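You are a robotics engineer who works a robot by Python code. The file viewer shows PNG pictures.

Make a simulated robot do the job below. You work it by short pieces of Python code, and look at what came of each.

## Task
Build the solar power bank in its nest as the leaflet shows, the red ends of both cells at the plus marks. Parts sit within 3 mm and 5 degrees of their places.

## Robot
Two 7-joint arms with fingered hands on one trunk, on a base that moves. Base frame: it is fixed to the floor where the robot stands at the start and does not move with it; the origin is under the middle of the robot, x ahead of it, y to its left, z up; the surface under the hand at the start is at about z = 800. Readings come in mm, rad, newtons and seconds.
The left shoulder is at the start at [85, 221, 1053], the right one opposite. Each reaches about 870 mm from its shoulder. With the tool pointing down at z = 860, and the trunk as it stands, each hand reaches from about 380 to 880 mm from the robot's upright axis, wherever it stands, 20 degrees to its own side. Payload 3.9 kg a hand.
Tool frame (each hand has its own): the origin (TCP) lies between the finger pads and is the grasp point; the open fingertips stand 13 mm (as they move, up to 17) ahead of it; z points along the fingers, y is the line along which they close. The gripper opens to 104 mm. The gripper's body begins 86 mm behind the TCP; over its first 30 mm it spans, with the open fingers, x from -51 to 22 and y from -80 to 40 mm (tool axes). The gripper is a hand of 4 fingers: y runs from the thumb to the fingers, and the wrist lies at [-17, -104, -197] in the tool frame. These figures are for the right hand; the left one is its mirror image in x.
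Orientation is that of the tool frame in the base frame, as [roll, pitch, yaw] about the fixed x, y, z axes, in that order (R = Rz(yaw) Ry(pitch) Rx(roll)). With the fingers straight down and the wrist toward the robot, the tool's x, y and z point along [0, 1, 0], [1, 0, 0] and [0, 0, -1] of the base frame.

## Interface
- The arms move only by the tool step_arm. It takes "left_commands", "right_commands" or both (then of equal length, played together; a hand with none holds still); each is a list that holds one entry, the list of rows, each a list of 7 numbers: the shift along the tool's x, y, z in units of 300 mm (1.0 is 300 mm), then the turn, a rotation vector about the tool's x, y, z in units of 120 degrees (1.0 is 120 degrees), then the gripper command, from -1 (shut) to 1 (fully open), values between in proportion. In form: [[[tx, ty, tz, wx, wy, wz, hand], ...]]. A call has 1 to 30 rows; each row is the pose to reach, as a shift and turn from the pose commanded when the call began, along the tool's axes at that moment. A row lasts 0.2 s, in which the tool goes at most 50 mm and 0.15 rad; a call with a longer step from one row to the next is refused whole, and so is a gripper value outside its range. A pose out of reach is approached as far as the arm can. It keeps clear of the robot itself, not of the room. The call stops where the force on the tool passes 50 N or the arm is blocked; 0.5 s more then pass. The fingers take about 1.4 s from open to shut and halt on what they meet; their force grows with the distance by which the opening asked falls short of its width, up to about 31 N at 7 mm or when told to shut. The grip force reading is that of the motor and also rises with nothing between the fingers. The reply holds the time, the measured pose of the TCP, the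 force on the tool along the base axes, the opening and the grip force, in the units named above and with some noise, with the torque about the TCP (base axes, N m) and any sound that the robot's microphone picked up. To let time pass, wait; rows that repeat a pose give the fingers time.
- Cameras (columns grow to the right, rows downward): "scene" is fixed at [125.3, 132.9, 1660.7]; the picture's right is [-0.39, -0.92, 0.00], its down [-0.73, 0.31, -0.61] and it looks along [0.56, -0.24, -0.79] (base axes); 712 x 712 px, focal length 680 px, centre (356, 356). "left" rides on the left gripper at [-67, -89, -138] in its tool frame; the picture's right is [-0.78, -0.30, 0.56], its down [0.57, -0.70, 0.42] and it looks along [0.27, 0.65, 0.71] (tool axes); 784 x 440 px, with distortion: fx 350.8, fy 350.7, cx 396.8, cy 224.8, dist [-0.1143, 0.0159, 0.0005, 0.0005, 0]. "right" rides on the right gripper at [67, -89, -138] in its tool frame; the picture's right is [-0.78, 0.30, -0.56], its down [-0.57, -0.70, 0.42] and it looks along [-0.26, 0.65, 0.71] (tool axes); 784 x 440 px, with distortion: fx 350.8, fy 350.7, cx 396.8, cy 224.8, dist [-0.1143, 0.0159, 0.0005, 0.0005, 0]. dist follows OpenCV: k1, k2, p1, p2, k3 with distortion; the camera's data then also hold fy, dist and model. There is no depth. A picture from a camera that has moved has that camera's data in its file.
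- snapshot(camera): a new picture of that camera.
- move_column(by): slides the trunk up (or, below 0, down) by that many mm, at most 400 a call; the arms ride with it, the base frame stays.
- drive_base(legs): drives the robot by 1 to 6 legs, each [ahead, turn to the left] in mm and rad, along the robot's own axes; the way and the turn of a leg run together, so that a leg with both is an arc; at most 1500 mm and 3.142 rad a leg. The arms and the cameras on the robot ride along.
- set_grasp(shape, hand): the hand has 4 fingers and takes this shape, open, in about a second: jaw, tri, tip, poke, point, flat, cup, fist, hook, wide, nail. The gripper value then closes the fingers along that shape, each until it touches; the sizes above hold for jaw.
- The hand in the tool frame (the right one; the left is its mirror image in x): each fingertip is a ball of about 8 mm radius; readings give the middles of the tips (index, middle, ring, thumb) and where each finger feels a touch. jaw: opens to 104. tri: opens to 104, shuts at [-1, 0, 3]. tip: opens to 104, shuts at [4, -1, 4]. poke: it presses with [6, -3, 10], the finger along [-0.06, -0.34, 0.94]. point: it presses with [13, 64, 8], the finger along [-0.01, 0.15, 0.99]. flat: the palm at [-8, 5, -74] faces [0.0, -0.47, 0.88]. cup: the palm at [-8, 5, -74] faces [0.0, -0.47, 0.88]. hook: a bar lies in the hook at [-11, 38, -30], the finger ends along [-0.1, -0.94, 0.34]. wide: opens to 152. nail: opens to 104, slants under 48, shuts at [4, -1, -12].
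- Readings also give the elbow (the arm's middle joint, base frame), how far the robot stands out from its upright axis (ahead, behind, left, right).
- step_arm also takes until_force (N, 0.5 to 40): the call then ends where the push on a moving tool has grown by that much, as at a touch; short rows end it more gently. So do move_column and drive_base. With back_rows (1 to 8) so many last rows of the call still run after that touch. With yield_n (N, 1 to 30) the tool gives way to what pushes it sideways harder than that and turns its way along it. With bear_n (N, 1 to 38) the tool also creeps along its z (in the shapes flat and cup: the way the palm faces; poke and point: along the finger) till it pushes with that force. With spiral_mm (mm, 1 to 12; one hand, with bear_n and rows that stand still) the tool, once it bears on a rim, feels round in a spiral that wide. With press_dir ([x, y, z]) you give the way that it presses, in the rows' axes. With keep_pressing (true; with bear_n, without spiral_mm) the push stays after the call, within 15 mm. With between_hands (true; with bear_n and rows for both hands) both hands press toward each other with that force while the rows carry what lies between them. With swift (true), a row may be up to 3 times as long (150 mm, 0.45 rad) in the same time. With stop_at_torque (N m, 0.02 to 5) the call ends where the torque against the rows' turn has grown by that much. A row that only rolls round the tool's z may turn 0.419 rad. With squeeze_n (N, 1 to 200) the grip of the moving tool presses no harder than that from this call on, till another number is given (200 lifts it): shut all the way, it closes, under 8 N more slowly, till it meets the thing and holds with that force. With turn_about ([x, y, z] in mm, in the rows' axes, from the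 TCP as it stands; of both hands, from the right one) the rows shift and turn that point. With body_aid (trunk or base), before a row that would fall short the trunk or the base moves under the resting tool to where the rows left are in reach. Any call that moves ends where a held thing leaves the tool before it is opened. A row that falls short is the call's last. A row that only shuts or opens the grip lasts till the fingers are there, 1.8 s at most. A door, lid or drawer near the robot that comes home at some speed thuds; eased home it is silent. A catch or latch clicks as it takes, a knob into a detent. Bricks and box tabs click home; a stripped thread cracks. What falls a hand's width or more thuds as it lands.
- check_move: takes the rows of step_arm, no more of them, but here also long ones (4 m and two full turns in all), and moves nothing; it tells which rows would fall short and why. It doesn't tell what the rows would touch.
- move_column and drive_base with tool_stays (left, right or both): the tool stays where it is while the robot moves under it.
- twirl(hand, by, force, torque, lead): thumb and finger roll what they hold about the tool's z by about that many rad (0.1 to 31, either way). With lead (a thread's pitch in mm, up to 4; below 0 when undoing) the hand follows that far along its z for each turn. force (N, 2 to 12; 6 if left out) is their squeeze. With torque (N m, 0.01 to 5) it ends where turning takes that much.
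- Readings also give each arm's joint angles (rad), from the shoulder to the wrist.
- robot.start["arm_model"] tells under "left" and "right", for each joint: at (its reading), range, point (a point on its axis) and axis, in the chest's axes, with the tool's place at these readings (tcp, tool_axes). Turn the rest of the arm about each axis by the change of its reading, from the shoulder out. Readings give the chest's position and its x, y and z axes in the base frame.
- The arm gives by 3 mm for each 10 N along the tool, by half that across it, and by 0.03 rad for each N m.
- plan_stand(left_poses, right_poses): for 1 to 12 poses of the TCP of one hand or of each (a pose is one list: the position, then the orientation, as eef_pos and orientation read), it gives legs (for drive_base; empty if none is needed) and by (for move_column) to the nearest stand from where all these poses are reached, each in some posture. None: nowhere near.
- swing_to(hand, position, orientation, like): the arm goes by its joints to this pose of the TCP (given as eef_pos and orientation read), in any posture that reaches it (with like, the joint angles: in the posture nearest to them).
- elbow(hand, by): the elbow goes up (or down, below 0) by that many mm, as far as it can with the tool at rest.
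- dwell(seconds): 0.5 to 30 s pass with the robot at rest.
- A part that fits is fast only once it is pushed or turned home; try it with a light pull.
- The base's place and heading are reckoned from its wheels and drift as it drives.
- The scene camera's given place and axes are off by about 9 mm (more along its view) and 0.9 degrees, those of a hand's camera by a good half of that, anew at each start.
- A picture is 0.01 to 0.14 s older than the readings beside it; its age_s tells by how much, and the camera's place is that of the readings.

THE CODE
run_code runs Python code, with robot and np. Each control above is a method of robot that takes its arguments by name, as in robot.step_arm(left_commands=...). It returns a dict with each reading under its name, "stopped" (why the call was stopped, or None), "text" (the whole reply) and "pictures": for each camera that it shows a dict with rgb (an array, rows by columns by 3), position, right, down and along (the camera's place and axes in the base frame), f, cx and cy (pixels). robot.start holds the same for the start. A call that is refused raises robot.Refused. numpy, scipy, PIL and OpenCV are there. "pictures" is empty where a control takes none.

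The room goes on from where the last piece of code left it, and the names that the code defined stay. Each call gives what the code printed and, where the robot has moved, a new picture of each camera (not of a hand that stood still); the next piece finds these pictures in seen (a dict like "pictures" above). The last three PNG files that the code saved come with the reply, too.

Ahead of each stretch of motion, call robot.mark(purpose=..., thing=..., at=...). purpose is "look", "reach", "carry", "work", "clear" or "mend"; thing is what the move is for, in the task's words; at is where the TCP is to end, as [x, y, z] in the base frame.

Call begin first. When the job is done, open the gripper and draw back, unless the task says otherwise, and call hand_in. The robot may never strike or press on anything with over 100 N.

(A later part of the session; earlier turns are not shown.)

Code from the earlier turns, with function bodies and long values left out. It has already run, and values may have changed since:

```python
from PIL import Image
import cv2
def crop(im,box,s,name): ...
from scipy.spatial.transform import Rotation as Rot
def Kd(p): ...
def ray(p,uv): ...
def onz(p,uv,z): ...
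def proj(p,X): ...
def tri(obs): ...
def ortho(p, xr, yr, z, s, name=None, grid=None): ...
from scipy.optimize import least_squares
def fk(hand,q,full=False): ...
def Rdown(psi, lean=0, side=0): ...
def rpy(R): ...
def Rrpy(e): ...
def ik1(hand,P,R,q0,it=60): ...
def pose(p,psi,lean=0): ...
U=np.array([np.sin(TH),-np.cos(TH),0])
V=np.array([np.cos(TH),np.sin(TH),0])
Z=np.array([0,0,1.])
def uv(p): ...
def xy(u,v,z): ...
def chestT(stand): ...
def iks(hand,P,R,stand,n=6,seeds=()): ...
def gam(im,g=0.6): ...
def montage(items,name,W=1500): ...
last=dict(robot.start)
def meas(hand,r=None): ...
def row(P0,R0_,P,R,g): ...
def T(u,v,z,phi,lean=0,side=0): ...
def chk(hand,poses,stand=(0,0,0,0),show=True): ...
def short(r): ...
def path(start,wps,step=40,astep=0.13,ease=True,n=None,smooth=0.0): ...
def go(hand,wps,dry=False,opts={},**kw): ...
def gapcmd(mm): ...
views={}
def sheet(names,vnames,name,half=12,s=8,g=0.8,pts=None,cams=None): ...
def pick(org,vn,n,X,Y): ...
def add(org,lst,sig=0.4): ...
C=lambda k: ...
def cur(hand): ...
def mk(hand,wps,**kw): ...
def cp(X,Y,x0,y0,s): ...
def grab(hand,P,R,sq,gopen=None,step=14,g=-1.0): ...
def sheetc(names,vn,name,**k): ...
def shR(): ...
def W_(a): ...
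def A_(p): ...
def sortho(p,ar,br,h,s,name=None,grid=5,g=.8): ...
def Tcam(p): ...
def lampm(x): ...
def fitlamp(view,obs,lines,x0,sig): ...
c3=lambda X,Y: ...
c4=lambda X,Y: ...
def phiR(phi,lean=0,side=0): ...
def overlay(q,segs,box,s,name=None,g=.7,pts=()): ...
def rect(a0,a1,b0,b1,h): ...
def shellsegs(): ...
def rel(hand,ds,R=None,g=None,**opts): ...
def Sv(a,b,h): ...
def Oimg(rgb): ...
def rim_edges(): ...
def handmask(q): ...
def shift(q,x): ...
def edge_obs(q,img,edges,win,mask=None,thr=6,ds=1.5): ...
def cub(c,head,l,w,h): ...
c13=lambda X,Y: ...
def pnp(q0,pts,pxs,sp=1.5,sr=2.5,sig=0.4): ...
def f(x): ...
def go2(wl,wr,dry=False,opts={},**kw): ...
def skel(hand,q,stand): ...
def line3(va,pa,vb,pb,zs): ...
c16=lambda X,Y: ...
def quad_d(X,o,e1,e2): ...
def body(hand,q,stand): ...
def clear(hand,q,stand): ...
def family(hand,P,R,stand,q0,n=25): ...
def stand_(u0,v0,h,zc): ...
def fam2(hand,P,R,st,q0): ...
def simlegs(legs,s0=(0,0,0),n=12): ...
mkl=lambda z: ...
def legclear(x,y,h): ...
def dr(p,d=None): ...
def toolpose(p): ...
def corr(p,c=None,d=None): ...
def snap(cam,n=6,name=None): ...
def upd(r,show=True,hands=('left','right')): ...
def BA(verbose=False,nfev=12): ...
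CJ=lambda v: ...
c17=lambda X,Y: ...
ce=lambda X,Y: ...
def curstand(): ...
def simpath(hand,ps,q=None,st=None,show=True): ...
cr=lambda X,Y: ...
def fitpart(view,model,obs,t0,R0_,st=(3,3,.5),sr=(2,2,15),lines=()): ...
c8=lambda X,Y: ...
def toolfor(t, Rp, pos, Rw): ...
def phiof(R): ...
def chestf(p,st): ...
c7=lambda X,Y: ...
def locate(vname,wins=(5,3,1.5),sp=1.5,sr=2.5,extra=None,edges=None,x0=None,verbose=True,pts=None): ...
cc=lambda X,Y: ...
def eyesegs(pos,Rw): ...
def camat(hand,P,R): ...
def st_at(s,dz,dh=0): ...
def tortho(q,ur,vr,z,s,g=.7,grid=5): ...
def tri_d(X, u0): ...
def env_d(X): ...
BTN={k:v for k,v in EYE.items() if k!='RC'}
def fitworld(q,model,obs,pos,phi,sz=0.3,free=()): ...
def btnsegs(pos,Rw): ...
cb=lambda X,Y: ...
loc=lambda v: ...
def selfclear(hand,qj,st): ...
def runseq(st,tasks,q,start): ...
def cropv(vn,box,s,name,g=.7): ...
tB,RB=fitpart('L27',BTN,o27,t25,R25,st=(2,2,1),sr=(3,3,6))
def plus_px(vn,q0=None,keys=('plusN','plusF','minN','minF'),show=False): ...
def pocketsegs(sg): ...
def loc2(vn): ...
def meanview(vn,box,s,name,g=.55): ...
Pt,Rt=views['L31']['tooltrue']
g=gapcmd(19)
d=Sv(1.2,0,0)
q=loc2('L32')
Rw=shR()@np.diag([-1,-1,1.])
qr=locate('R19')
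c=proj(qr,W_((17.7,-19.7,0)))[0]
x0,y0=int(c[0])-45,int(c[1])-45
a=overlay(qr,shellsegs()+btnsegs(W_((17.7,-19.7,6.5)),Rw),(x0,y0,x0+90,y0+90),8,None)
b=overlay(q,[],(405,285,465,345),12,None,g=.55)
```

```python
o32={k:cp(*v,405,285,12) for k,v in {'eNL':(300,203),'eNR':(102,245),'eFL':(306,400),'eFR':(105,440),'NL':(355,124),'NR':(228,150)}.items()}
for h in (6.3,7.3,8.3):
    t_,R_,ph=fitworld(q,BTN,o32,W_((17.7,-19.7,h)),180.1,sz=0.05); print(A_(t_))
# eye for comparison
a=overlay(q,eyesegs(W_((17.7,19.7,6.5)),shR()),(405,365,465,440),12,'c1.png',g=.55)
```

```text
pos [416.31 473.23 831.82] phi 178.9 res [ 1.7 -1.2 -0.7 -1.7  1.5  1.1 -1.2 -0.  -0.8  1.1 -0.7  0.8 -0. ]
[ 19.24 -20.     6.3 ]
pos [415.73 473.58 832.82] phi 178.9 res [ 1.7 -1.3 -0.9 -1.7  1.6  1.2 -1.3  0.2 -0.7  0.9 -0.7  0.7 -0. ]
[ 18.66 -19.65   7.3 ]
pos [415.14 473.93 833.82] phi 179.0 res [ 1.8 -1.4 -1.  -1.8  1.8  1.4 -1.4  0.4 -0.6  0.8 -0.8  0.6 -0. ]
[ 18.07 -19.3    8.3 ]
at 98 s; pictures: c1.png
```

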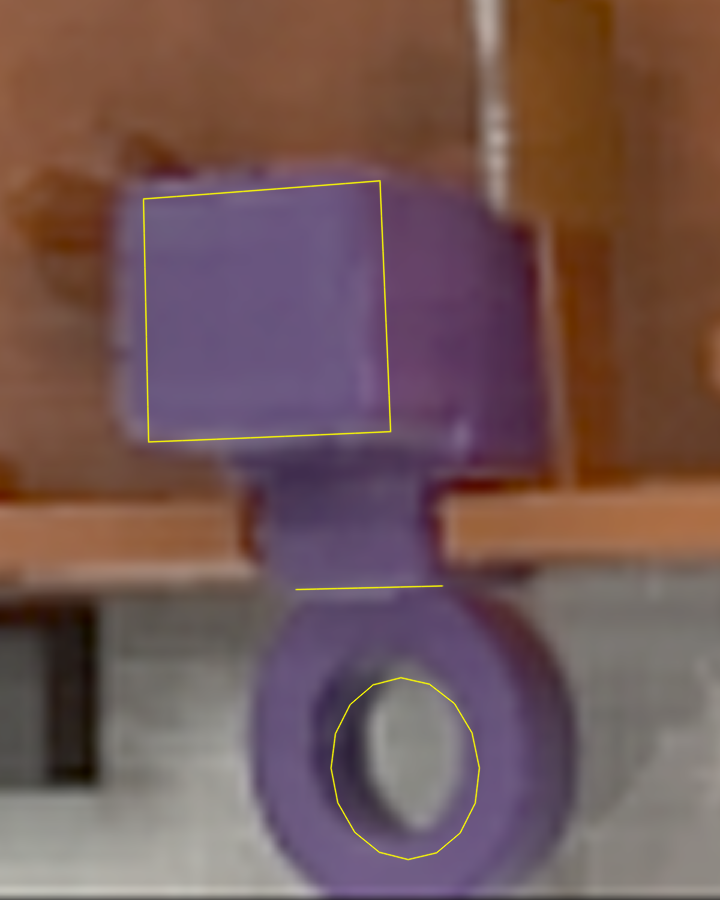

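```python
Bc=xy(345.5,872,804)
cands=[]
for vn,v in views.items():
    q_=C(vn); d=Bc-q_['position']
    if d@q_['along']<=0: continue
    c=proj(q_,Bc)[0]; H,W=q_['rgb'].shape[:2]
    if 10<c[0]<W-10 and 10<c[1]<H-10 and (d@q_['along'])/np.linalg.norm(d)>0.55:
        px=q_['rgb'][int(c[1]),int(c[0])]
        cands.append(vn); print(vn,c.round(),round(np.linalg.norm(d)),(d/np.linalg.norm(d)).round(2),px)
ims=[]
for vn in cands:
    im=tortho(C(vn),(310,380),(840,910),803,4,grid=10); cv2.putText(im,vn,(5,270),0,0.6,(255,255,0),1); ims.append(im)
while len(ims)%5: ims.append(np.zeros_like(ims[0]))
Image.fromarray(np.vstack([np.hstack(ims[i:i+5]) for i in range(0,len(ims),5)])).save('c1.png')
```

```text
L0 [491.  48.] 694 [ 0.8  -0.22 -0.55] [34 36 34]
R0 [283.  44.] 718 [ 0.78  0.26 -0.57] [189 186 171]
S0 [238. 289.] 1178 [ 0.68 -0.11 -0.72] [53 54 52]
S1 [238. 289.] 1178 [ 0.68 -0.11 -0.72] [52 53 51]
L4 [410.  24.] 492 [ 0.79  0.46 -0.41] [160 111  73]
L13 [414.  38.] 501 [ 0.78  0.45 -0.44] [77 76 67]
R1 [282.  45.] 717 [ 0.78  0.26 -0.57] [ 97 102 100]
S2 [238. 289.] 1178 [ 0.68 -0.11 -0.72] [53 54 53]
L14 [310.  77.] 510 [ 0.79  0.51 -0.35] [174 171 156]
R2 [390.  64.] 819 [ 0.71  0.52 -0.48] [186 183 167]
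L15 [297.  66.] 513 [ 0.8   0.52 -0.3 ] [173 170 154]
R3 [390.  63.] 818 [ 0.71  0.52 -0.47] [185 181 166]
L16 [294. 181.] 699 [ 0.81 -0.35 -0.47] [18 19 18]
R4 [390.  63.] 818 [ 0.71  0.52 -0.47] [190 186 171]
S3 [238. 289.] 1178 [ 0.68 -0.11 -0.72] [53 55 53]
L17 [315. 428.] 463 [ 0.71  0.06 -0.7 ] [46 48 45]
S4 [238. 289.] 1178 [ 0.68 -0.11 -0.72] [ 97 104 103]
L18 [355. 261.] 461 [ 0.6  -0.42 -0.68] [47 49 47]
R6 [563. 212.] 563 [ 0.49  0.78 -0.38] [18 18 18]
R7 [585. 188.] 549 [ 0.51  0.8  -0.31] [57 61 60]
R8 [599. 182.] 545 [ 0.52  0.81 -0.28] [61 65 64]
R14 [476.  90.] 623 [ 0.61  0.7  -0.38] [186 182 167]
L19 [354. 260.] 461 [ 0.61 -0.42 -0.68] [48 50 48]
L20 [460. 317.] 723 [ 0.39 -0.27 -0.88] [49 50 48]
R15 [376. 187.] 804 [ 0.47  0.54 -0.7 ] [191 187 171]
L21 [584. 425.] 646 [ 0.13 -0.02 -0.99] [48 49 47]
R16 [301.  97.] 866 [ 0.4   0.65 -0.65] [195 192 175]
S5 [238. 289.] 1178 [ 0.68 -0.11 -0.72] [41 41 40]
L27 [327. 274.] 485 [ 0.65 -0.35 -0.67] [56 63 60]
R17 [473. 140.] 657 [ 0.64  0.61 -0.47] [190 186 171]
R18 [474. 141.] 657 [ 0.64  0.6  -0.47] [171 168 154]
R19 [474. 141.] 657 [ 0.64  0.61 -0.47] [178 175 160]
at 98 s; pictures: c1.png
```

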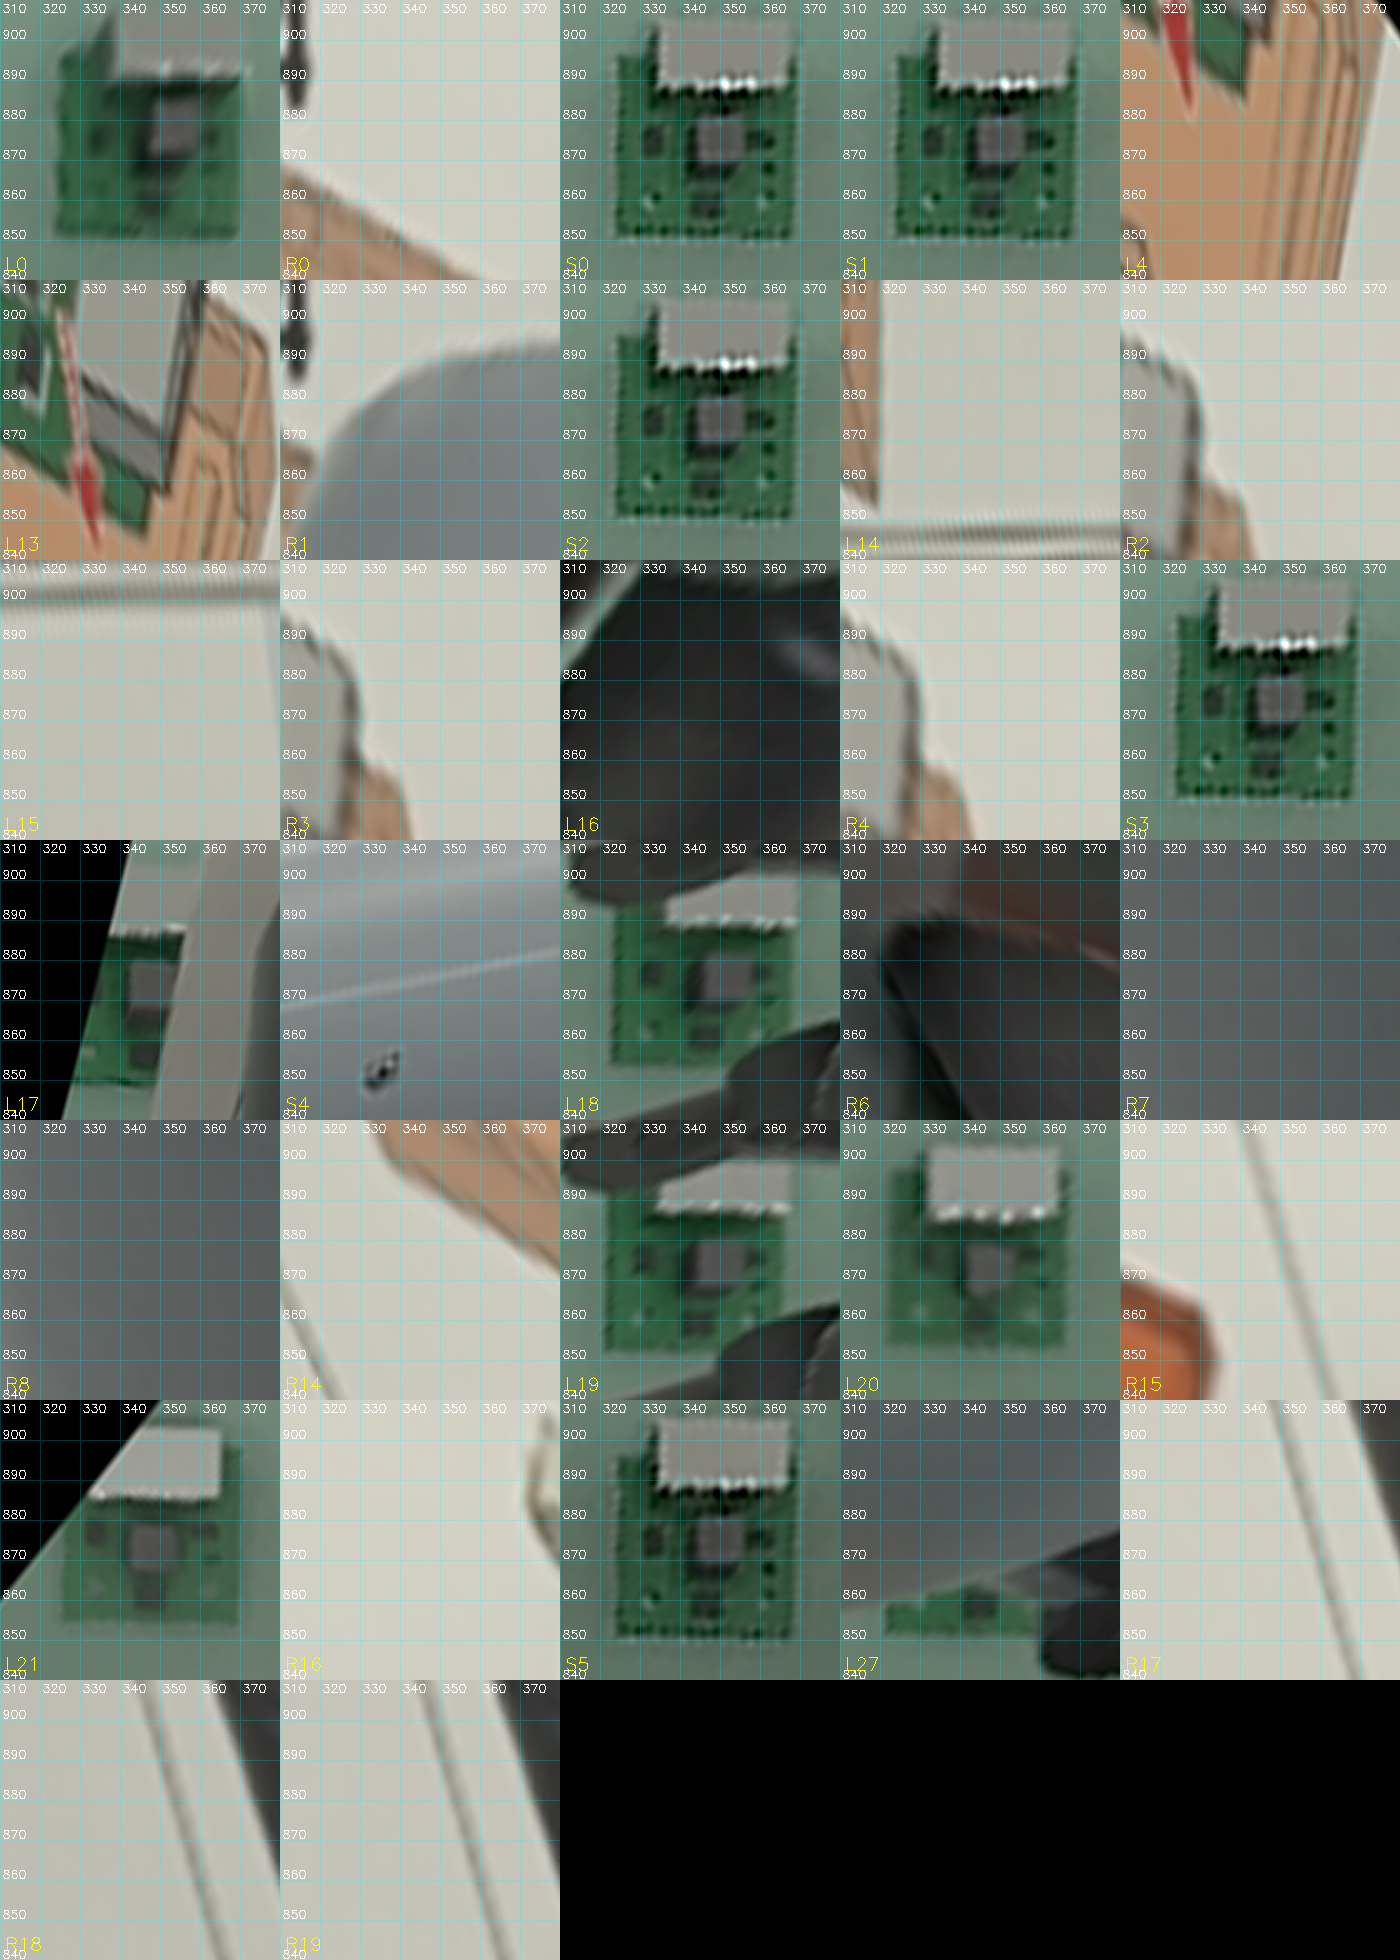

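```python
X=W_((45,0,-6)); cands=[]
for vn,v in views.items():
    if v['cam']=='scene': continue
    q_=v.get('loc',None) or C(vn); d=X-q_['position']
    c=proj(q_,X)[0]; H,W=q_['rgb'].shape[:2]
    if 10<c[0]<W-10 and 10<c[1]<H-10 and (d@q_['along'])/np.linalg.norm(d)>0.55 and np.linalg.norm(d)<380:
        px=q_['rgb'][int(c[1]),int(c[0])].astype(int)
        if px[0]>1.5*px[2]+10: cands.append(vn); print(vn,c.round(),round(np.linalg.norm(d)),(shR().T@d/np.linalg.norm(d)).round(2),'loc' in v)
ims=[]
for vn in cands:
    im=sortho(views[vn].get('loc',None) or C(vn),(20,80),(-32,32),-6,5,grid=10); cv2.putText(im,vn,(5,310),0,0.6,(255,255,0),1); ims.append(im)
while len(ims)%5: ims.append(np.zeros_like(ims[0]))
Image.fromarray(np.vstack([np.hstack(ims[i:i+5]) for i in range(0,len(ims),5)])).save('c1.png')
crop(gam(views['L13']['rgb'],.8),(330,0,500,110),7,'c2.png')
```

```text
L4 [648. 259.] 199 [ 0.14  0.33 -0.93] True
L5 [644. 235.] 177 [ 0.16  0.38 -0.91] True
L6 [643. 222.] 163 [ 0.17  0.41 -0.9 ] True
L7 [640. 221.] 165 [ 0.16  0.41 -0.9 ] True
L8 [640. 219.] 166 [ 0.16  0.41 -0.9 ] True
L9 [640. 221.] 167 [ 0.16  0.41 -0.9 ] True
L10 [638. 220.] 163 [ 0.16  0.42 -0.89] True
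L11 [639. 221.] 165 [ 0.16  0.41 -0.9 ] True
L12 [639. 224.] 168 [ 0.15  0.41 -0.9 ] True
L13 [643. 274.] 217 [ 0.12  0.29 -0.95] True
L14 [521. 236.] 184 [ 0.    0.49 -0.87] False
L15 [492. 210.] 175 [-0.02  0.58 -0.81] True
L17 [586. 186.] 371 [ 0.51 -0.17 -0.84] True
R6 [315. 130.] 294 [-0.72  0.14 -0.68] False
R7 [337.  85.] 264 [-0.79  0.17 -0.58] False
R8 [350.  71.] 255 [-0.82  0.18 -0.54] False
R9 [368. 334.] 242 [ 0.46 -0.25 -0.85] False
R13 [388. 268.] 236 [ 0.38 -0.5  -0.78] True
R14 [283. 131.] 309 [-0.54  0.44 -0.72] True
R17 [302. 214.] 354 [-0.34  0.45 -0.83] False
L28 [384. 358.] 202 [ 0.59 -0.16 -0.79] True
R18 [304. 214.] 354 [-0.34  0.46 -0.82] True
L30 [372. 358.] 195 [ 0.62 -0.16 -0.77] True
R19 [303. 214.] 354 [-0.34  0.45 -0.82] True
at 98 s; pictures: c1.png, c2.png
```

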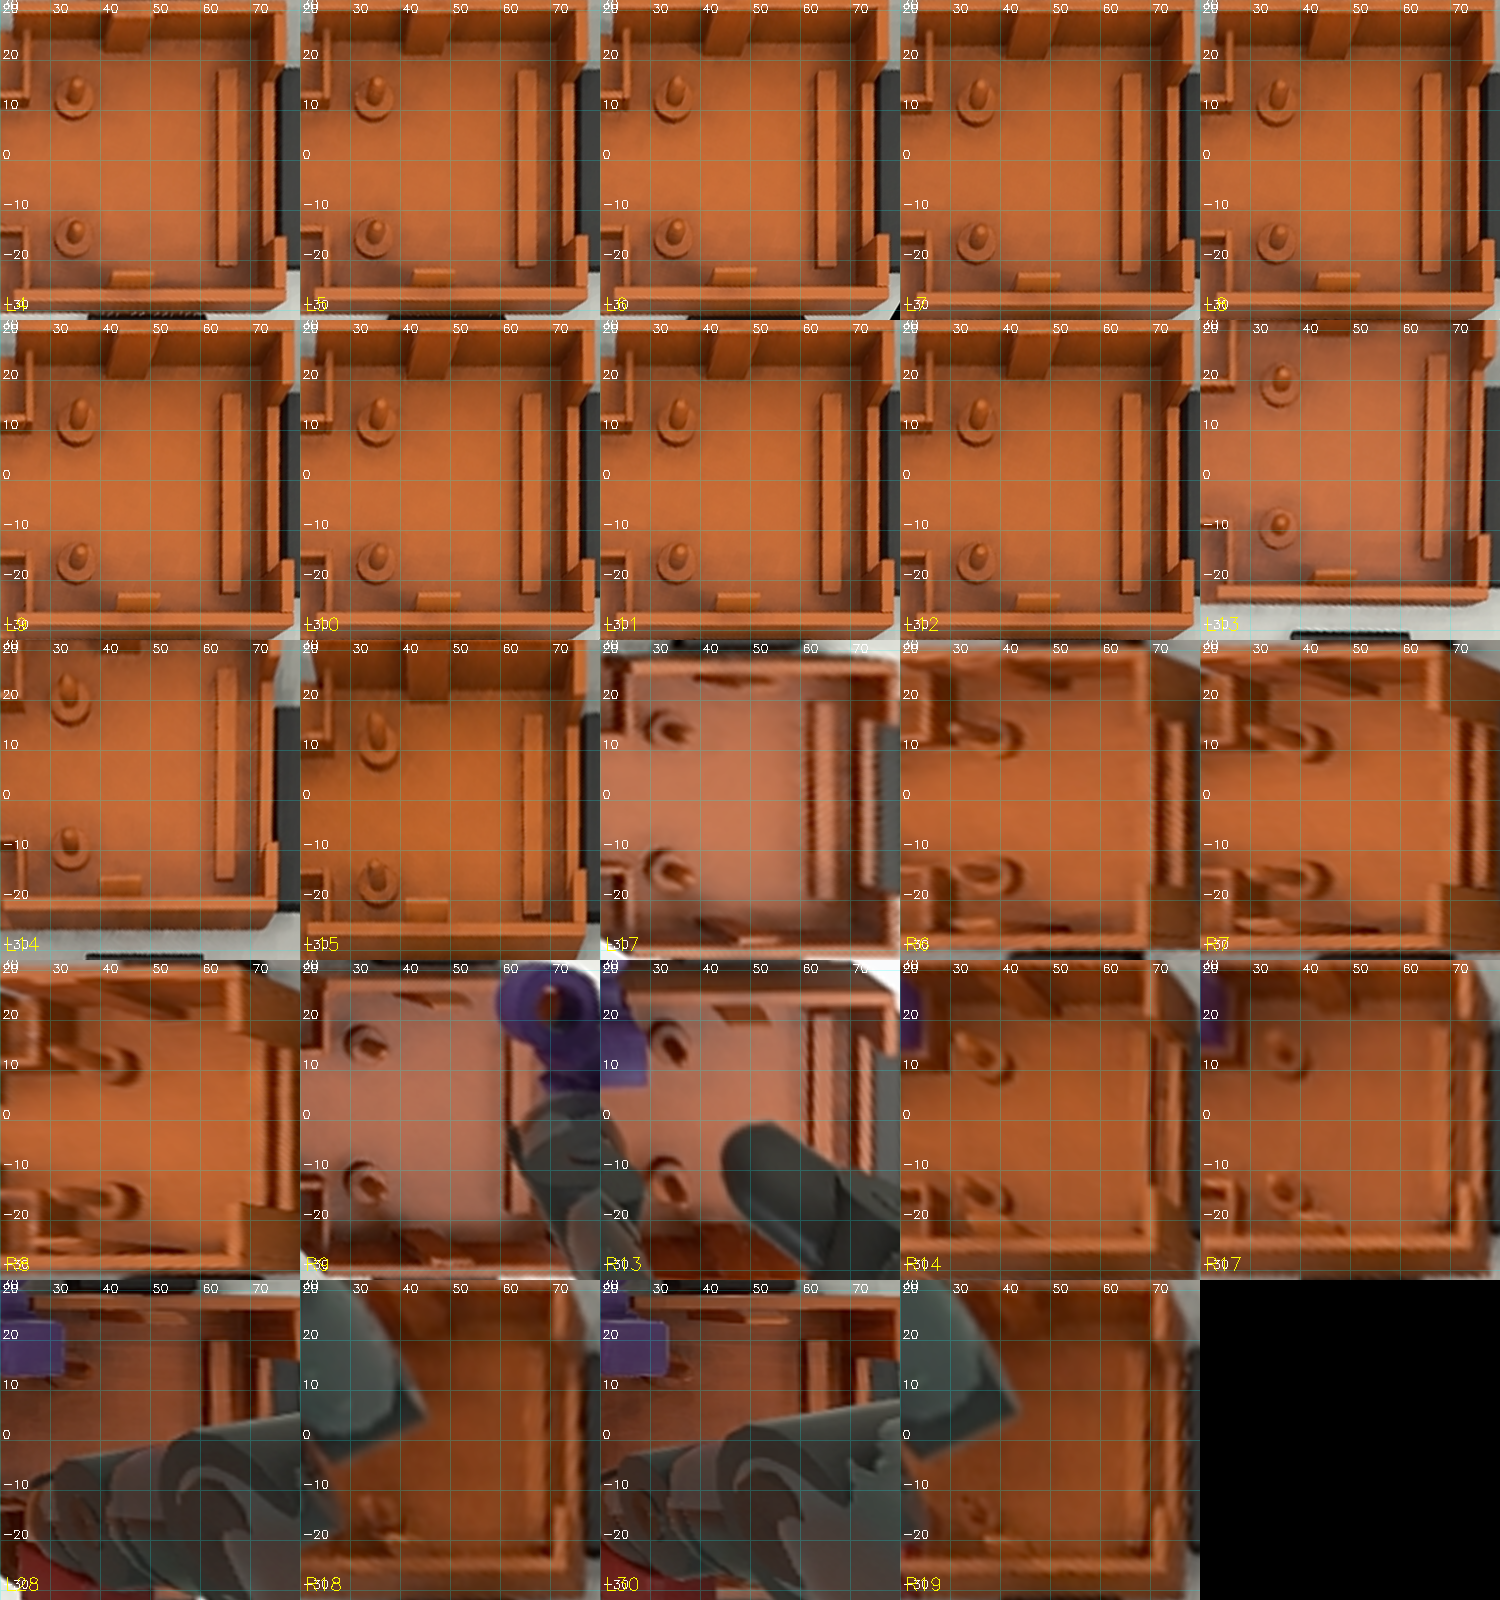

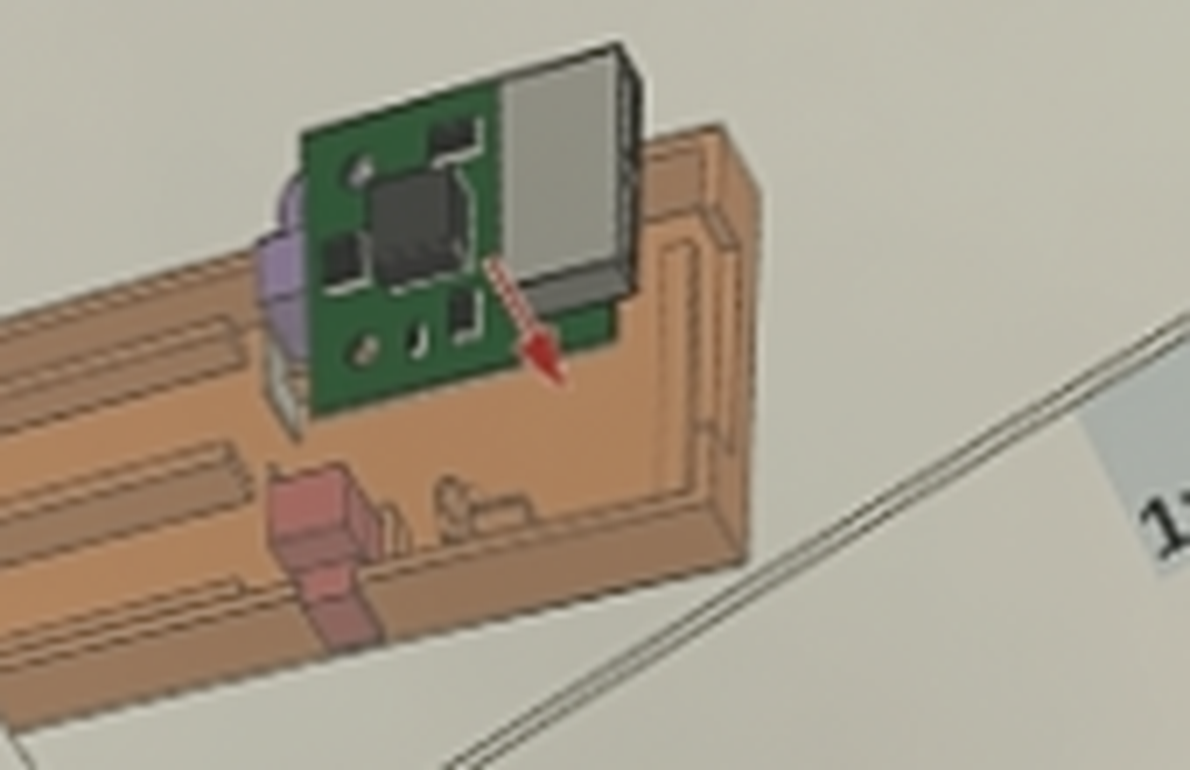

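```python
vs=['L4','L6','L15','R13','R14','L17']
cams={v:views[v]['loc'] for v in vs}
pts={'pinF':W_((35,14,-6)),'pinN':W_((35,-14,-6)),'ribF':W_((65,20,-9)),'ribN':W_((65,-20,-9))}
org=sheet(['pinF','pinN','ribF','ribN'],vs,'c1.png',half=15,s=8,g=.7,pts=pts,cams=cams)
```

```text
at 98 s; pictures: c1.png
```

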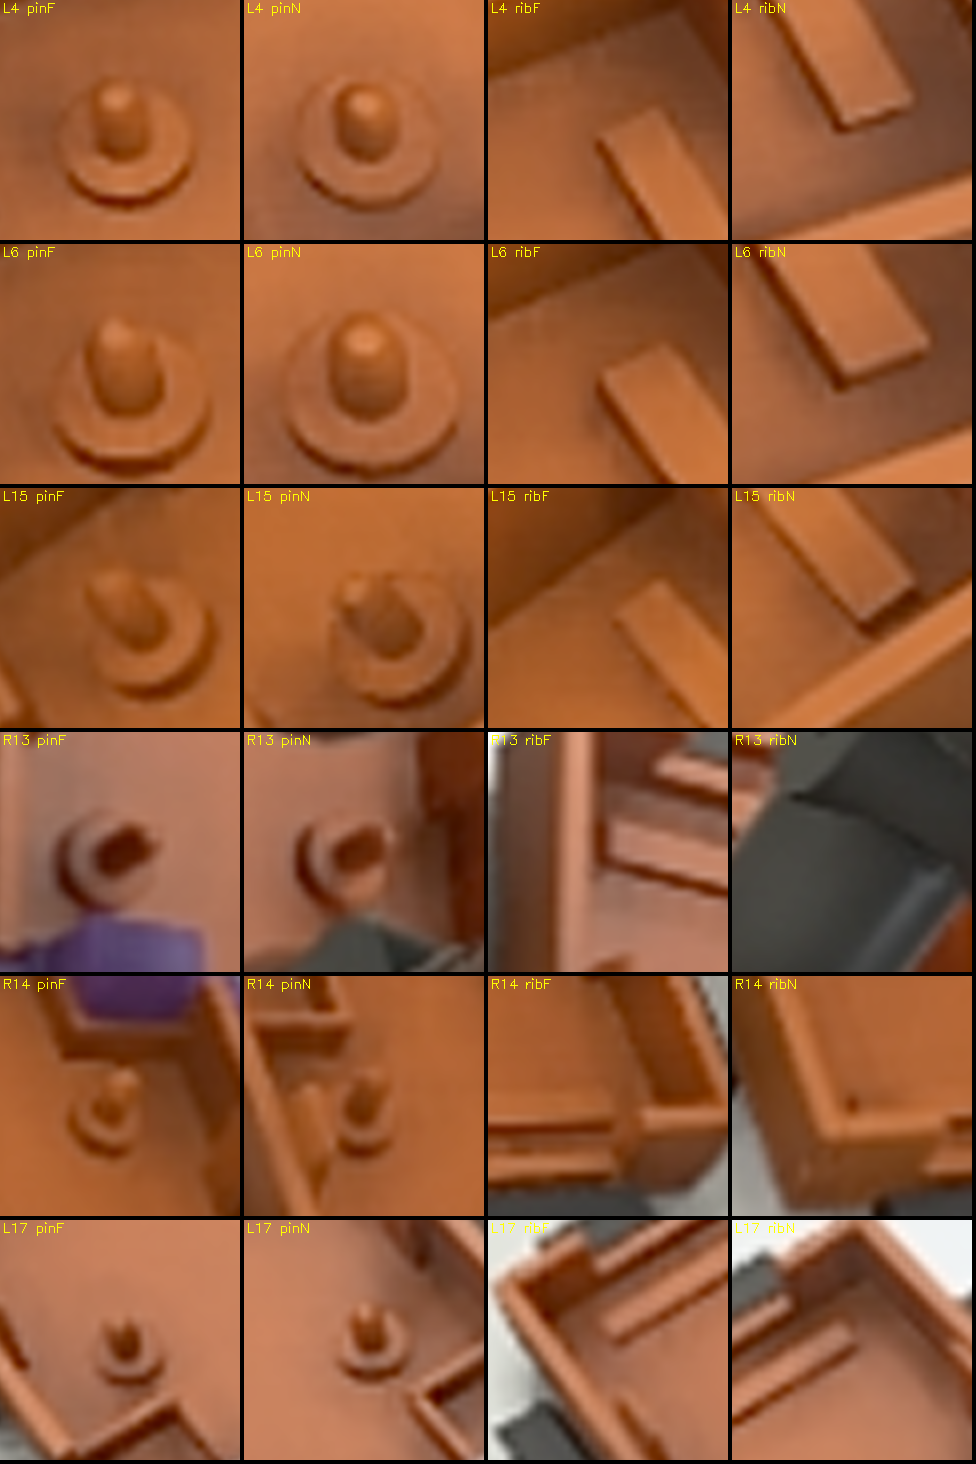

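```python
pk={'bossF':('pinF',{'L4':(126,137),'L6':(131,390),'L15':(147,630),'R13':(113,860),'R14':(108,1112),'L17':(129,1347)}),
'bossN':('pinN',{'L4':(367,140),'L6':(371,395),'L15':(395,637),'R13':(348,860),'R14':(362,1113),'L17':(372,1341)}),
'tipF':('pinF',{'L4':(116,88),'L6':(115,320),'L15':(98,578),'R13':(158,843),'R14':(125,1072),'L17':(120,1318)}),
'tipN':('pinN',{'L4':(364,95),'L6':(366,325),'L15':(345,590),'R13':(392,838),'R14':(374,1072),'L17':(368,1310)}),
'ribFi':('ribF',{'L4':(604,137),'L6':(606,378),'L15':(617,612),'L17':(617,1340)}),
'ribNi':('ribN',{'L4':(846,120),'L6':(847,378),'L15':(866,620),'L17':(857,1340)})}
def tri2(obs,X0):
    s=least_squares(lambda x:np.concatenate([proj(q,x)[0]-px for q,px in obs]),X0); return s.x,s.fun
PIN={}
for k,(n,d) in pk.items():
    X,res=tri2([(cams[v],np.array(pick(org,v,n,*p))) for v,p in d.items()],pts[n]); PIN[k]=A_(X); print(k,A_(X),res.round(1))
# IK check for the board pick
print(curstand(), last['left_joint angles'])
```

```text
bossF [35.2  13.6  -8.35] [ 0.1  0.2  0.2  0.2 -0.6 -0.2  0.1 -0.3 -0.3  0.2 -0.3  0.4]
bossN [ 35.05 -14.69  -8.86] [ 0.3  0.1  0.1 -0.1 -0.6 -0.6  0.  -0.  -1.1  0.3  0.1  0.6]
tipF [35.08 13.68 -1.25] [-0.1  0.7 -0.   0.9 -0.6 -0.2 -0.1 -1.5  0.5 -0.1 -0.5  0.5]
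tipN [ 35.1  -14.3   -1.78] [ 0.1  0.6 -0.3  1.2 -0.2 -1.3  0.1 -0.6  0.3 -0.1 -0.6  0.7]
ribFi [64.82 19.34 -9.2 ] [ 0.4 -0.3  0.3 -0.1 -0.6  0.9 -0.5  0. ]
ribNi [ 65.1  -19.94 -10.6 ] [ 0.6  0.5  0.6 -0.  -1.1  0.  -0.5  1.3]
(np.float64(147.69558425248812), np.float64(-138.94649309270034), np.float64(-14.145290123168648), np.float64(1116.0)) [1.344, 1.021, -1.333, 1.951, 2.117, -1.082, -1.138]
at 98 s; pictures: none, as the robot has not moved
```

```python
vs=['S0','L0','L17','L18','L20','L21']
ims=[]
for vn in vs:
    q_=C(vn); c=proj(q_,xy(345.5,876,806))[0]; x0,y0=int(c[0])-28,int(c[1])-28
    im=overlay(q_,[],(x0,y0,x0+56,y0+56),9,None,g=.6); cv2.putText(im,'%s %d %d'%(vn,x0,y0),(5,15),0,0.5,(255,255,0),1); ims.append(im)
Image.fromarray(np.vstack([np.hstack(ims[:3]),np.hstack(ims[3:])])).save('c1.png')
```

```text
at 98 s; pictures: c1.png
```

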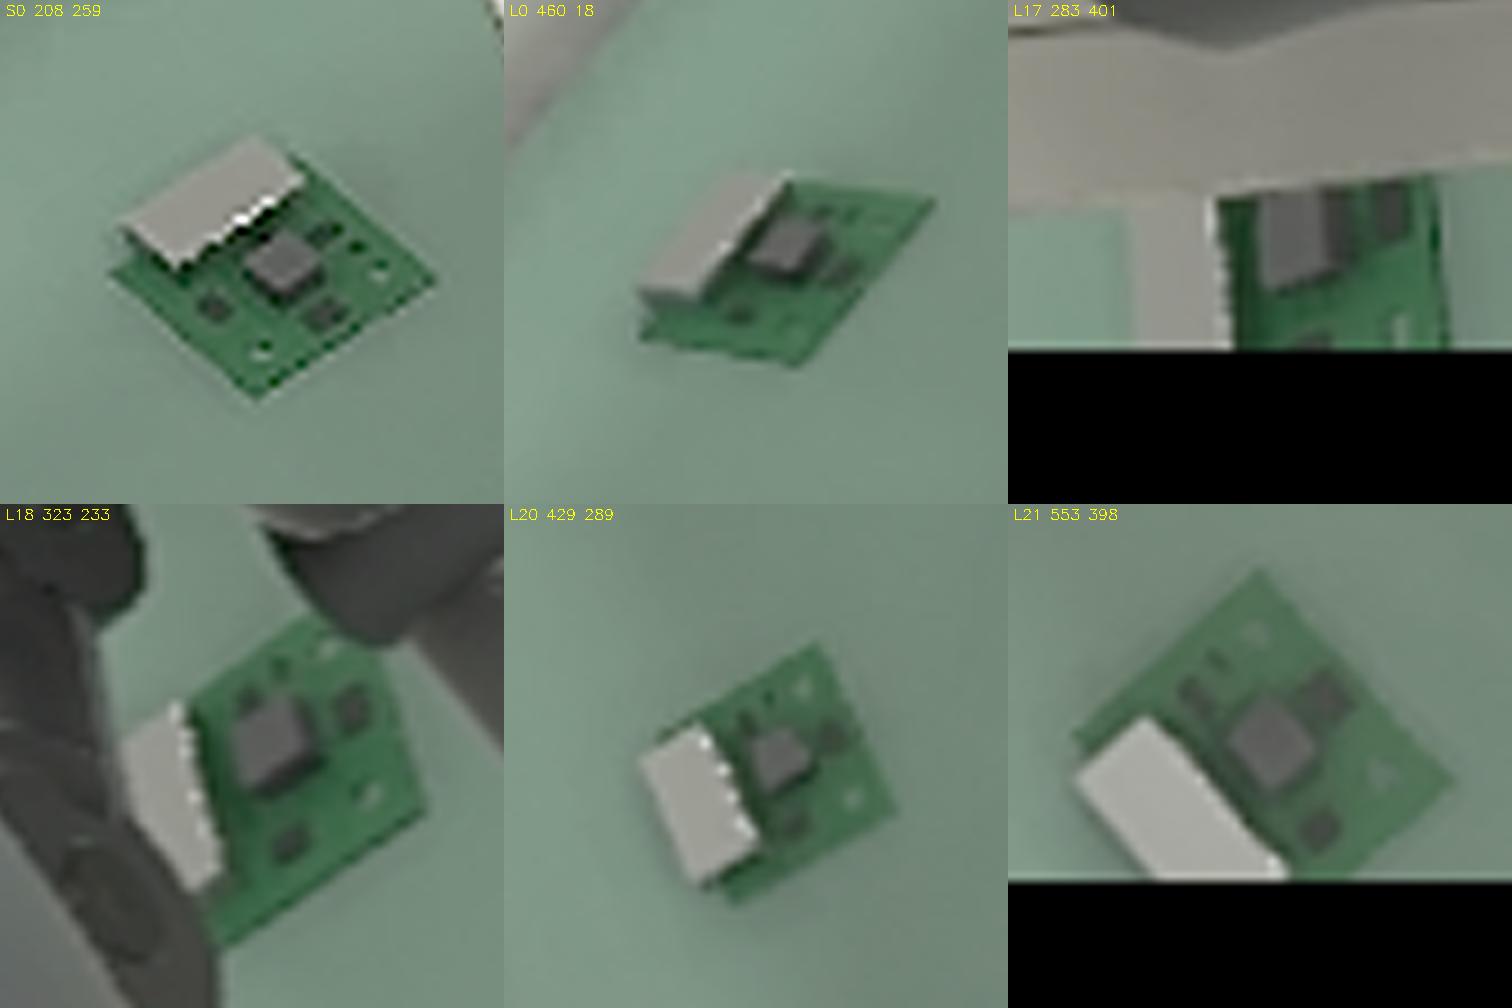

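```python
BO={'S0':((208,259),dict(bNL=(257,397),bNR=(438,277),bFL=(108,272),hNL=(177,266),hNR=(307,179),hFL=(119,224),hFR=(253,135),oL=(262,351),oR=(380,272),cNL=(281,290),cNR=(318,265),cFL=(246,260),cFR=(285,234))),
'L0':((460,18),dict(bNL=(296,366),bNR=(433,198),bFL=(134,336),hNL=(191,295),hNR=(286,176),hFL=(132,288),hFR=(229,168),cNL=(286,262),cNR=(316,222),cFL=(246,257),cFR=(279,216))),
'L18':((323,233),dict(bNL=(428,302),hNL=(226,368),hNR=(180,196),oL=(371,288),oR=(327,143),cNL=(292,261),cNR=(280,194),cFL=(245,286),cFR=(230,224))),
'L20':((429,289),dict(bNL=(393,308),bNR=(314,136),bFL=(231,404),hNL=(254,344),hNR=(196,220),hFL=(193,383),hFR=(134,257),oL=(348,293),oR=(299,183))),
'L21':((553,398),dict(bNL=(450,277),bNR=(252,62),bFR=(62,234),hNR=(137,210),hFR=(66,275),oL=(373,269),oR=(246,129),cNL=(308,241),cNR=(262,194),cFL=(264,286),cFR=(218,236)))}
BOBS={v:{k:np.array(cp(*p,*o,9)) for k,p in d.items()} for v,(o,d) in BO.items()}
def bmodel(p):
    w,yn,yf,hw,hn,hf,hz,cw,cn,cf,cz,ox=p
    return dict(bNL=(-w,yn,0),bNR=(w,yn,0),bFL=(-w,yf,0),bFR=(w,yf,0),hNL=(-hw,hn,hz),hNR=(hw,hn,hz),hFL=(-hw,hf,hz),hFR=(hw,hf,hz),cNL=(-cw,cn,cz),cNR=(cw,cn,cz),cFL=(-cw,cf,cz),cFR=(cw,cf,cz),oL=(-ox,0,0),oR=(ox,0,0))
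def Rz_(phi): return Rot.from_euler('z',phi,degrees=True).as_matrix()@np.array([U,V,Z]).T
def fitboard(x0=None):
    vs=list(BOBS); Cs={v:C(v) for v in vs}
    def f(x):
        m=bmodel(x[3:15]); r=[]
        for i,v in enumerate(vs):
            t=xy(x[0],x[1],801.6); R=Rz_(x[2]); q=shift(Cs[v],x[15+6*i:21+6*i])
            r+= [(proj(q,t+R@np.array(m[k]))[0]-px)/0.4 for k,px in BOBS[v].items()]; r.append(x[15+6*i:21+6*i]/[1,1,1,2,2,2])
        return np.concatenate(r)
    s=least_squares(f,np.r_[346,861,0,22,-9,36,16,24,41,8,6,5,17,7,14,np.zeros(6*len(vs))]); sd=np.sqrt(np.diag(np.linalg.inv(s.jac.T@s.jac)))
    print('pose',s.x[:3],sd[:3]); print(dict(zip('w,yn,yf,hw,hn,hf,hz,cw,cn,cf,cz,ox'.split(','),zip(s.x[3:15].round(1).tolist(),sd[3:15].round(1).tolist())))); print('rms',np.sqrt(np.mean(s.fun**2))); return s.x
xb=fitboard()
```

```text
pose [347.08 862.05  -0.51] [0.88 0.89 0.31]
{'w': (22.0, 0.2), 'yn': (-8.1, 0.3), 'yf': (36.2, 0.5), 'hw': (16.2, 0.2), 'hn': (22.3, 0.4), 'hf': (39.0, 0.5), 'hz': (7.2, 0.4), 'cw': (5.2, 0.2), 'cn': (5.5, 0.4), 'cf': (15.3, 0.4), 'cz': (6.8, 0.4), 'ox': (14.1, 0.2)}
rms 0.6508531041614335
at 98 s; pictures: none, as the robot has not moved
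```

```python
q_=Tcam(views['L32']); tips=views['L32']['tips']; print(tips)
def circ(c,r,n,q):  # silhouette of a ball
    d=c-q['position']; d/=np.linalg.norm(d); e1=np.cross(d,[0,0,1]); e1/=np.linalg.norm(e1); e2=np.cross(d,e1)
    return [c+r*(np.cos(t)*e1+np.sin(t)*e2) for t in np.linspace(0,2*np.pi,n)]
overlay(q_,[((255,255,0),circ(tips[3],8,30,q_)),((255,255,0),circ(tips[0],8,30,q_))],(350,235,440,365),8,'c1.png',g=.55)
q2=Tcam(views['L21']); t2=views['L21']['tips']; print(t2)
for vn in ['L0','L16','L17','L18','L20','L21','L22','L23','L24']:
    print(vn,views[vn].get('tips',None) is not None and views[vn]['tips'][[0,3]].tolist())
```

```text
[[ -8.4  17.2   3.2]
 [ 11.7  -4.1 -46. ]
 [ 30.1  -6.6 -55.4]
 [ -0.2 -17.7   3.4]]
[[ -8.9  26.5   5.4]
 [ 10.9  -3.7 -46. ]
 [ 29.6  -7.3 -53.7]
 [ -0.1 -29.    3.5]]
L0 [[-12.5, 59.9, 3.3], [0.2, -60.3, 1.0]]
L16 [[-8.9, 26.5, 5.4], [-0.1, -29.0, 3.5]]
L17 [[-8.9, 26.5, 5.4], [-0.1, -29.0, 3.5]]
L18 [[-8.9, 26.5, 5.4], [-0.1, -29.0, 3.5]]
L20 [[-8.9, 26.5, 5.4], [-0.1, -29.0, 3.5]]
L21 [[-8.9, 26.5, 5.4], [-0.1, -29.0, 3.5]]
L22 [[-9.4, 22.8, 3.8], [-0.1, -25.9, 2.7]]
L23 [[-8.4, 21.2, 3.4], [-0.1, -23.3, 4.1]]
L24 [[-8.4, 21.2, 3.4], [0.0, -22.1, 2.9]]
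at 98 s; pictures: c1.png
```

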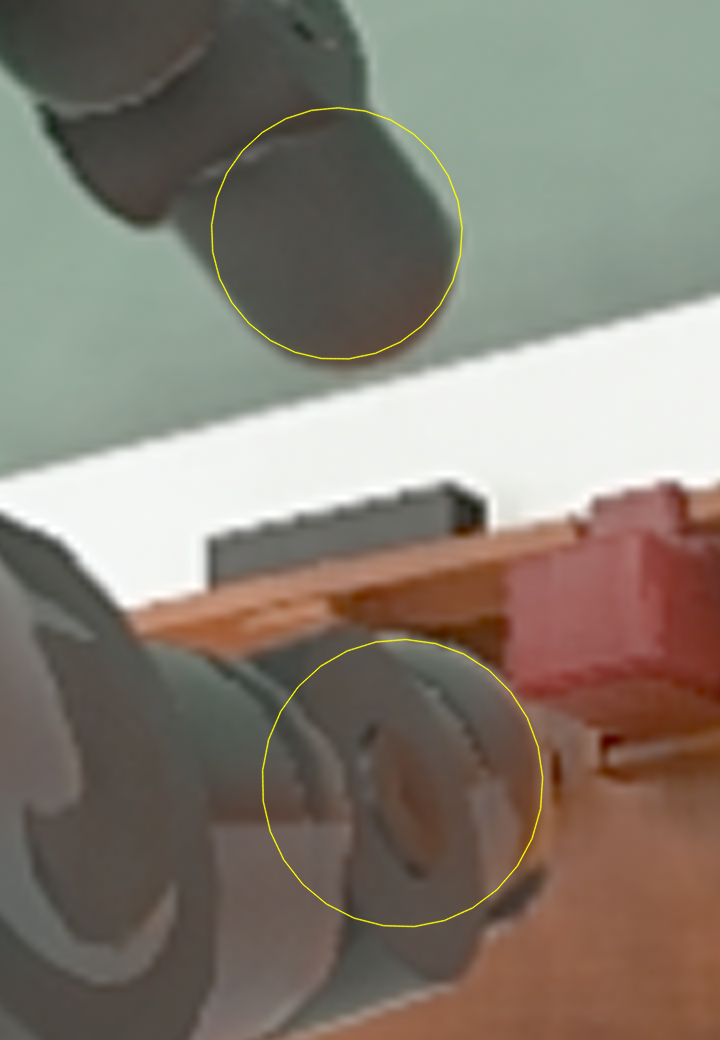

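```python
def ray(q,px):
    s=least_squares(lambda x:proj(q,q['position']+100*(q['along']+x[0]*q['right']+x[1]*q['down']))[0]-px,[0,0]); d=q['along']+s.x[0]*q['right']+s.x[1]*q['down']; return d/np.linalg.norm(d)
for nm,px in (('nail tip',cp(546,872,350,235,8)),('nail root',cp(488,918,350,235,8)),('joint',cp(405,800,350,235,8)),('joint low',cp(450,980,350,235,8))):
    d=ray(q_,px)
    print(nm,[(q_['position']+d*(x-q_['position'][0])/d[0]-tips[3]).round(1).tolist() for x in (-2,-4,-6,-9)])
Pb=xy(347,892.5,814)
for phi,lean in ((-80,0),(-80,-5),(-80,5)):
    Rb=Rdown(phi+21.5,lean,0)
    wps=[(xy(380,490,915),phiR(-150)),T(230,570,975,-115),T(170,720,985,-90),T(230,865,925,-82),(Pb+Z*45-U*10,Rb),(Pb,Rb)]
    ps=go('left',wps,dry=True,smooth=0.5); o=simpath('left',ps)
for p,oo in zip(ps,o): print(uv(p[0]).round(0),round(phiof(p[1])),oo[0],oo[1],oo[2].round(2),round(selfclear('left',oo[2],curstand())))
```

```text
nail tip [[-1.8, -4.6, 10.3], [-3.8, -6.5, 5.9], [-5.8, -8.5, 1.6], [-8.8, -11.4, -5.0]]
nail root [[-1.8, -9.3, 1.0], [-3.8, -11.1, -3.1], [-5.8, -12.9, -7.2], [-8.8, -15.5, -13.3]]
joint [[-1.8, -3.1, -3.9], [-3.8, -5.0, -7.9], [-5.8, -7.0, -11.8], [-8.8, -10.0, -17.7]]
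joint low [[-1.8, -14.1, -5.7], [-3.8, -15.8, -9.6], [-5.8, -17.4, -13.5], [-8.8, -19.9, -19.3]]
21 rows; every row is in reach
left min clear (19, 'leaflet', 'fore') end (19, 'leaflet', 'fore') maxerr 0.3 q_end [ 1.29  0.68 -1.2   0.37  2.08 -1.04 -1.03]
21 rows; left hand would fall short: row 21 (row 21: the arm is stretched; short by 16.0 mm and 0.0 rad; the last pose is in reach with the trunk moved by -50.0 mm; with body_aid the robot looks for a place from which the rows are in reach)
left min clear (7, 'leaflet', 'fore') end (7, 'leaflet', 'fore') maxerr 4.8 q_end [ 1.21  0.64 -0.82  0.44  1.6  -1.13 -0.91]
21 rows; every row is in reach
left min clear (24, 'wall', 'fing') end (24, 'wall', 'fing') maxerr 0.3 q_end [ 1.23  0.81 -1.21  0.58  2.17 -0.95 -1.02]
[409. 477. 872.] -157 (74, 'strut', 'wrist') 0.0 [ 1.35  1.07 -1.32  1.99  2.14 -1.08 -1.11] 119
[391. 485. 897.] -153 (81, 'leaflet', 'wrist') 0.0 [ 1.37  1.18 -1.29  2.05  2.18 -1.09 -1.05] 124
[364. 499. 920.] -146 (83, 'leaflet', 'wrist') 0.0 [ 1.37  1.32 -1.26  2.12  2.23 -1.07 -1.  ] 132
[334. 515. 933.] -139 (82, 'leaflet', 'wrist') 0.0 [ 1.37  1.47 -1.25  2.19  2.26 -1.05 -0.95] 139
[303. 531. 946.] -132 (88, 'leaflet', 'thumb') 0.0 [ 1.36  1.61 -1.23  2.24  2.29 -1.03 -0.93] 145
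[273. 547. 958.] -125 (91, 'box', 'thumb') 0.0 [ 1.35  1.75 -1.22  2.28  2.33 -1.01 -0.9 ] 149
[243. 565. 969.] -118 (97, 'box', 'thumb') 0.0 [ 1.35  1.88 -1.22  2.29  2.37 -1.01 -0.89] 150
[221. 594. 976.] -111 (79, 'leaflet', 'fing') 0.0 [ 1.34  1.94 -1.23  2.24  2.38 -1.01 -0.88] 150
[206. 629. 979.] -105 (58, 'leaflet', 'fing') 0.0 [ 1.32  1.95 -1.24  2.16  2.37 -1.01 -0.86] 150
[192. 664. 981.] -99 (52, 'leaflet', 'fing') 0.0 [ 1.31  1.94 -1.25  2.06  2.35 -1.02 -0.84] 151
[179. 700. 983.] -94 (63, 'leaflet', 'fing') 0.0 [ 1.3   1.91 -1.26  1.96  2.33 -1.02 -0.81] 151
[178. 736. 977.] -89 (66, 'leaflet', 'fing') 0.0 [ 1.29  1.84 -1.27  1.84  2.3  -1.01 -0.78] 151
[191. 770. 964.] -87 (64, 'leaflet', 'fing') 0.0 [ 1.29  1.73 -1.28  1.71  2.26 -1.   -0.78] 150
[204. 803. 951.] -86 (78, 'leaflet', 'fing') 0.0 [ 1.29  1.61 -1.29  1.56  2.23 -1.01 -0.79] 146
[218. 835. 937.] -84 (72, 'wall', 'wrist') 0.0 [ 1.29  1.48 -1.3   1.38  2.21 -1.02 -0.81] 142
[238. 863. 921.] -82 (48, 'wall', 'wrist') 0.1 [ 1.29  1.34 -1.3   1.2   2.19 -1.02 -0.83] 135
[268. 875. 902.] -81 (39, 'wall', 'wrist') 0.1 [ 1.28  1.23 -1.29  1.09  2.19 -0.99 -0.84] 130
[300. 883. 882.] -81 (33, 'wall', 'wrist') 0.1 [ 1.27  1.12 -1.28  0.97  2.18 -0.96 -0.86] 123
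[329. 890. 859.] -80 (26, 'wall', 'fing') 0.2 [ 1.26  0.98 -1.26  0.82  2.18 -0.94 -0.91] 115
[343. 892. 831.] -80 (24, 'wall', 'fing') 0.3 [ 1.24  0.87 -1.24  0.67  2.18 -0.94 -0.97] 107
[347. 892. 814.] -80 (24, 'wall', 'fing') 0.2 [ 1.23  0.81 -1.21  0.58  2.17 -0.95 -1.02] 102
at 98 s; pictures: scene
```

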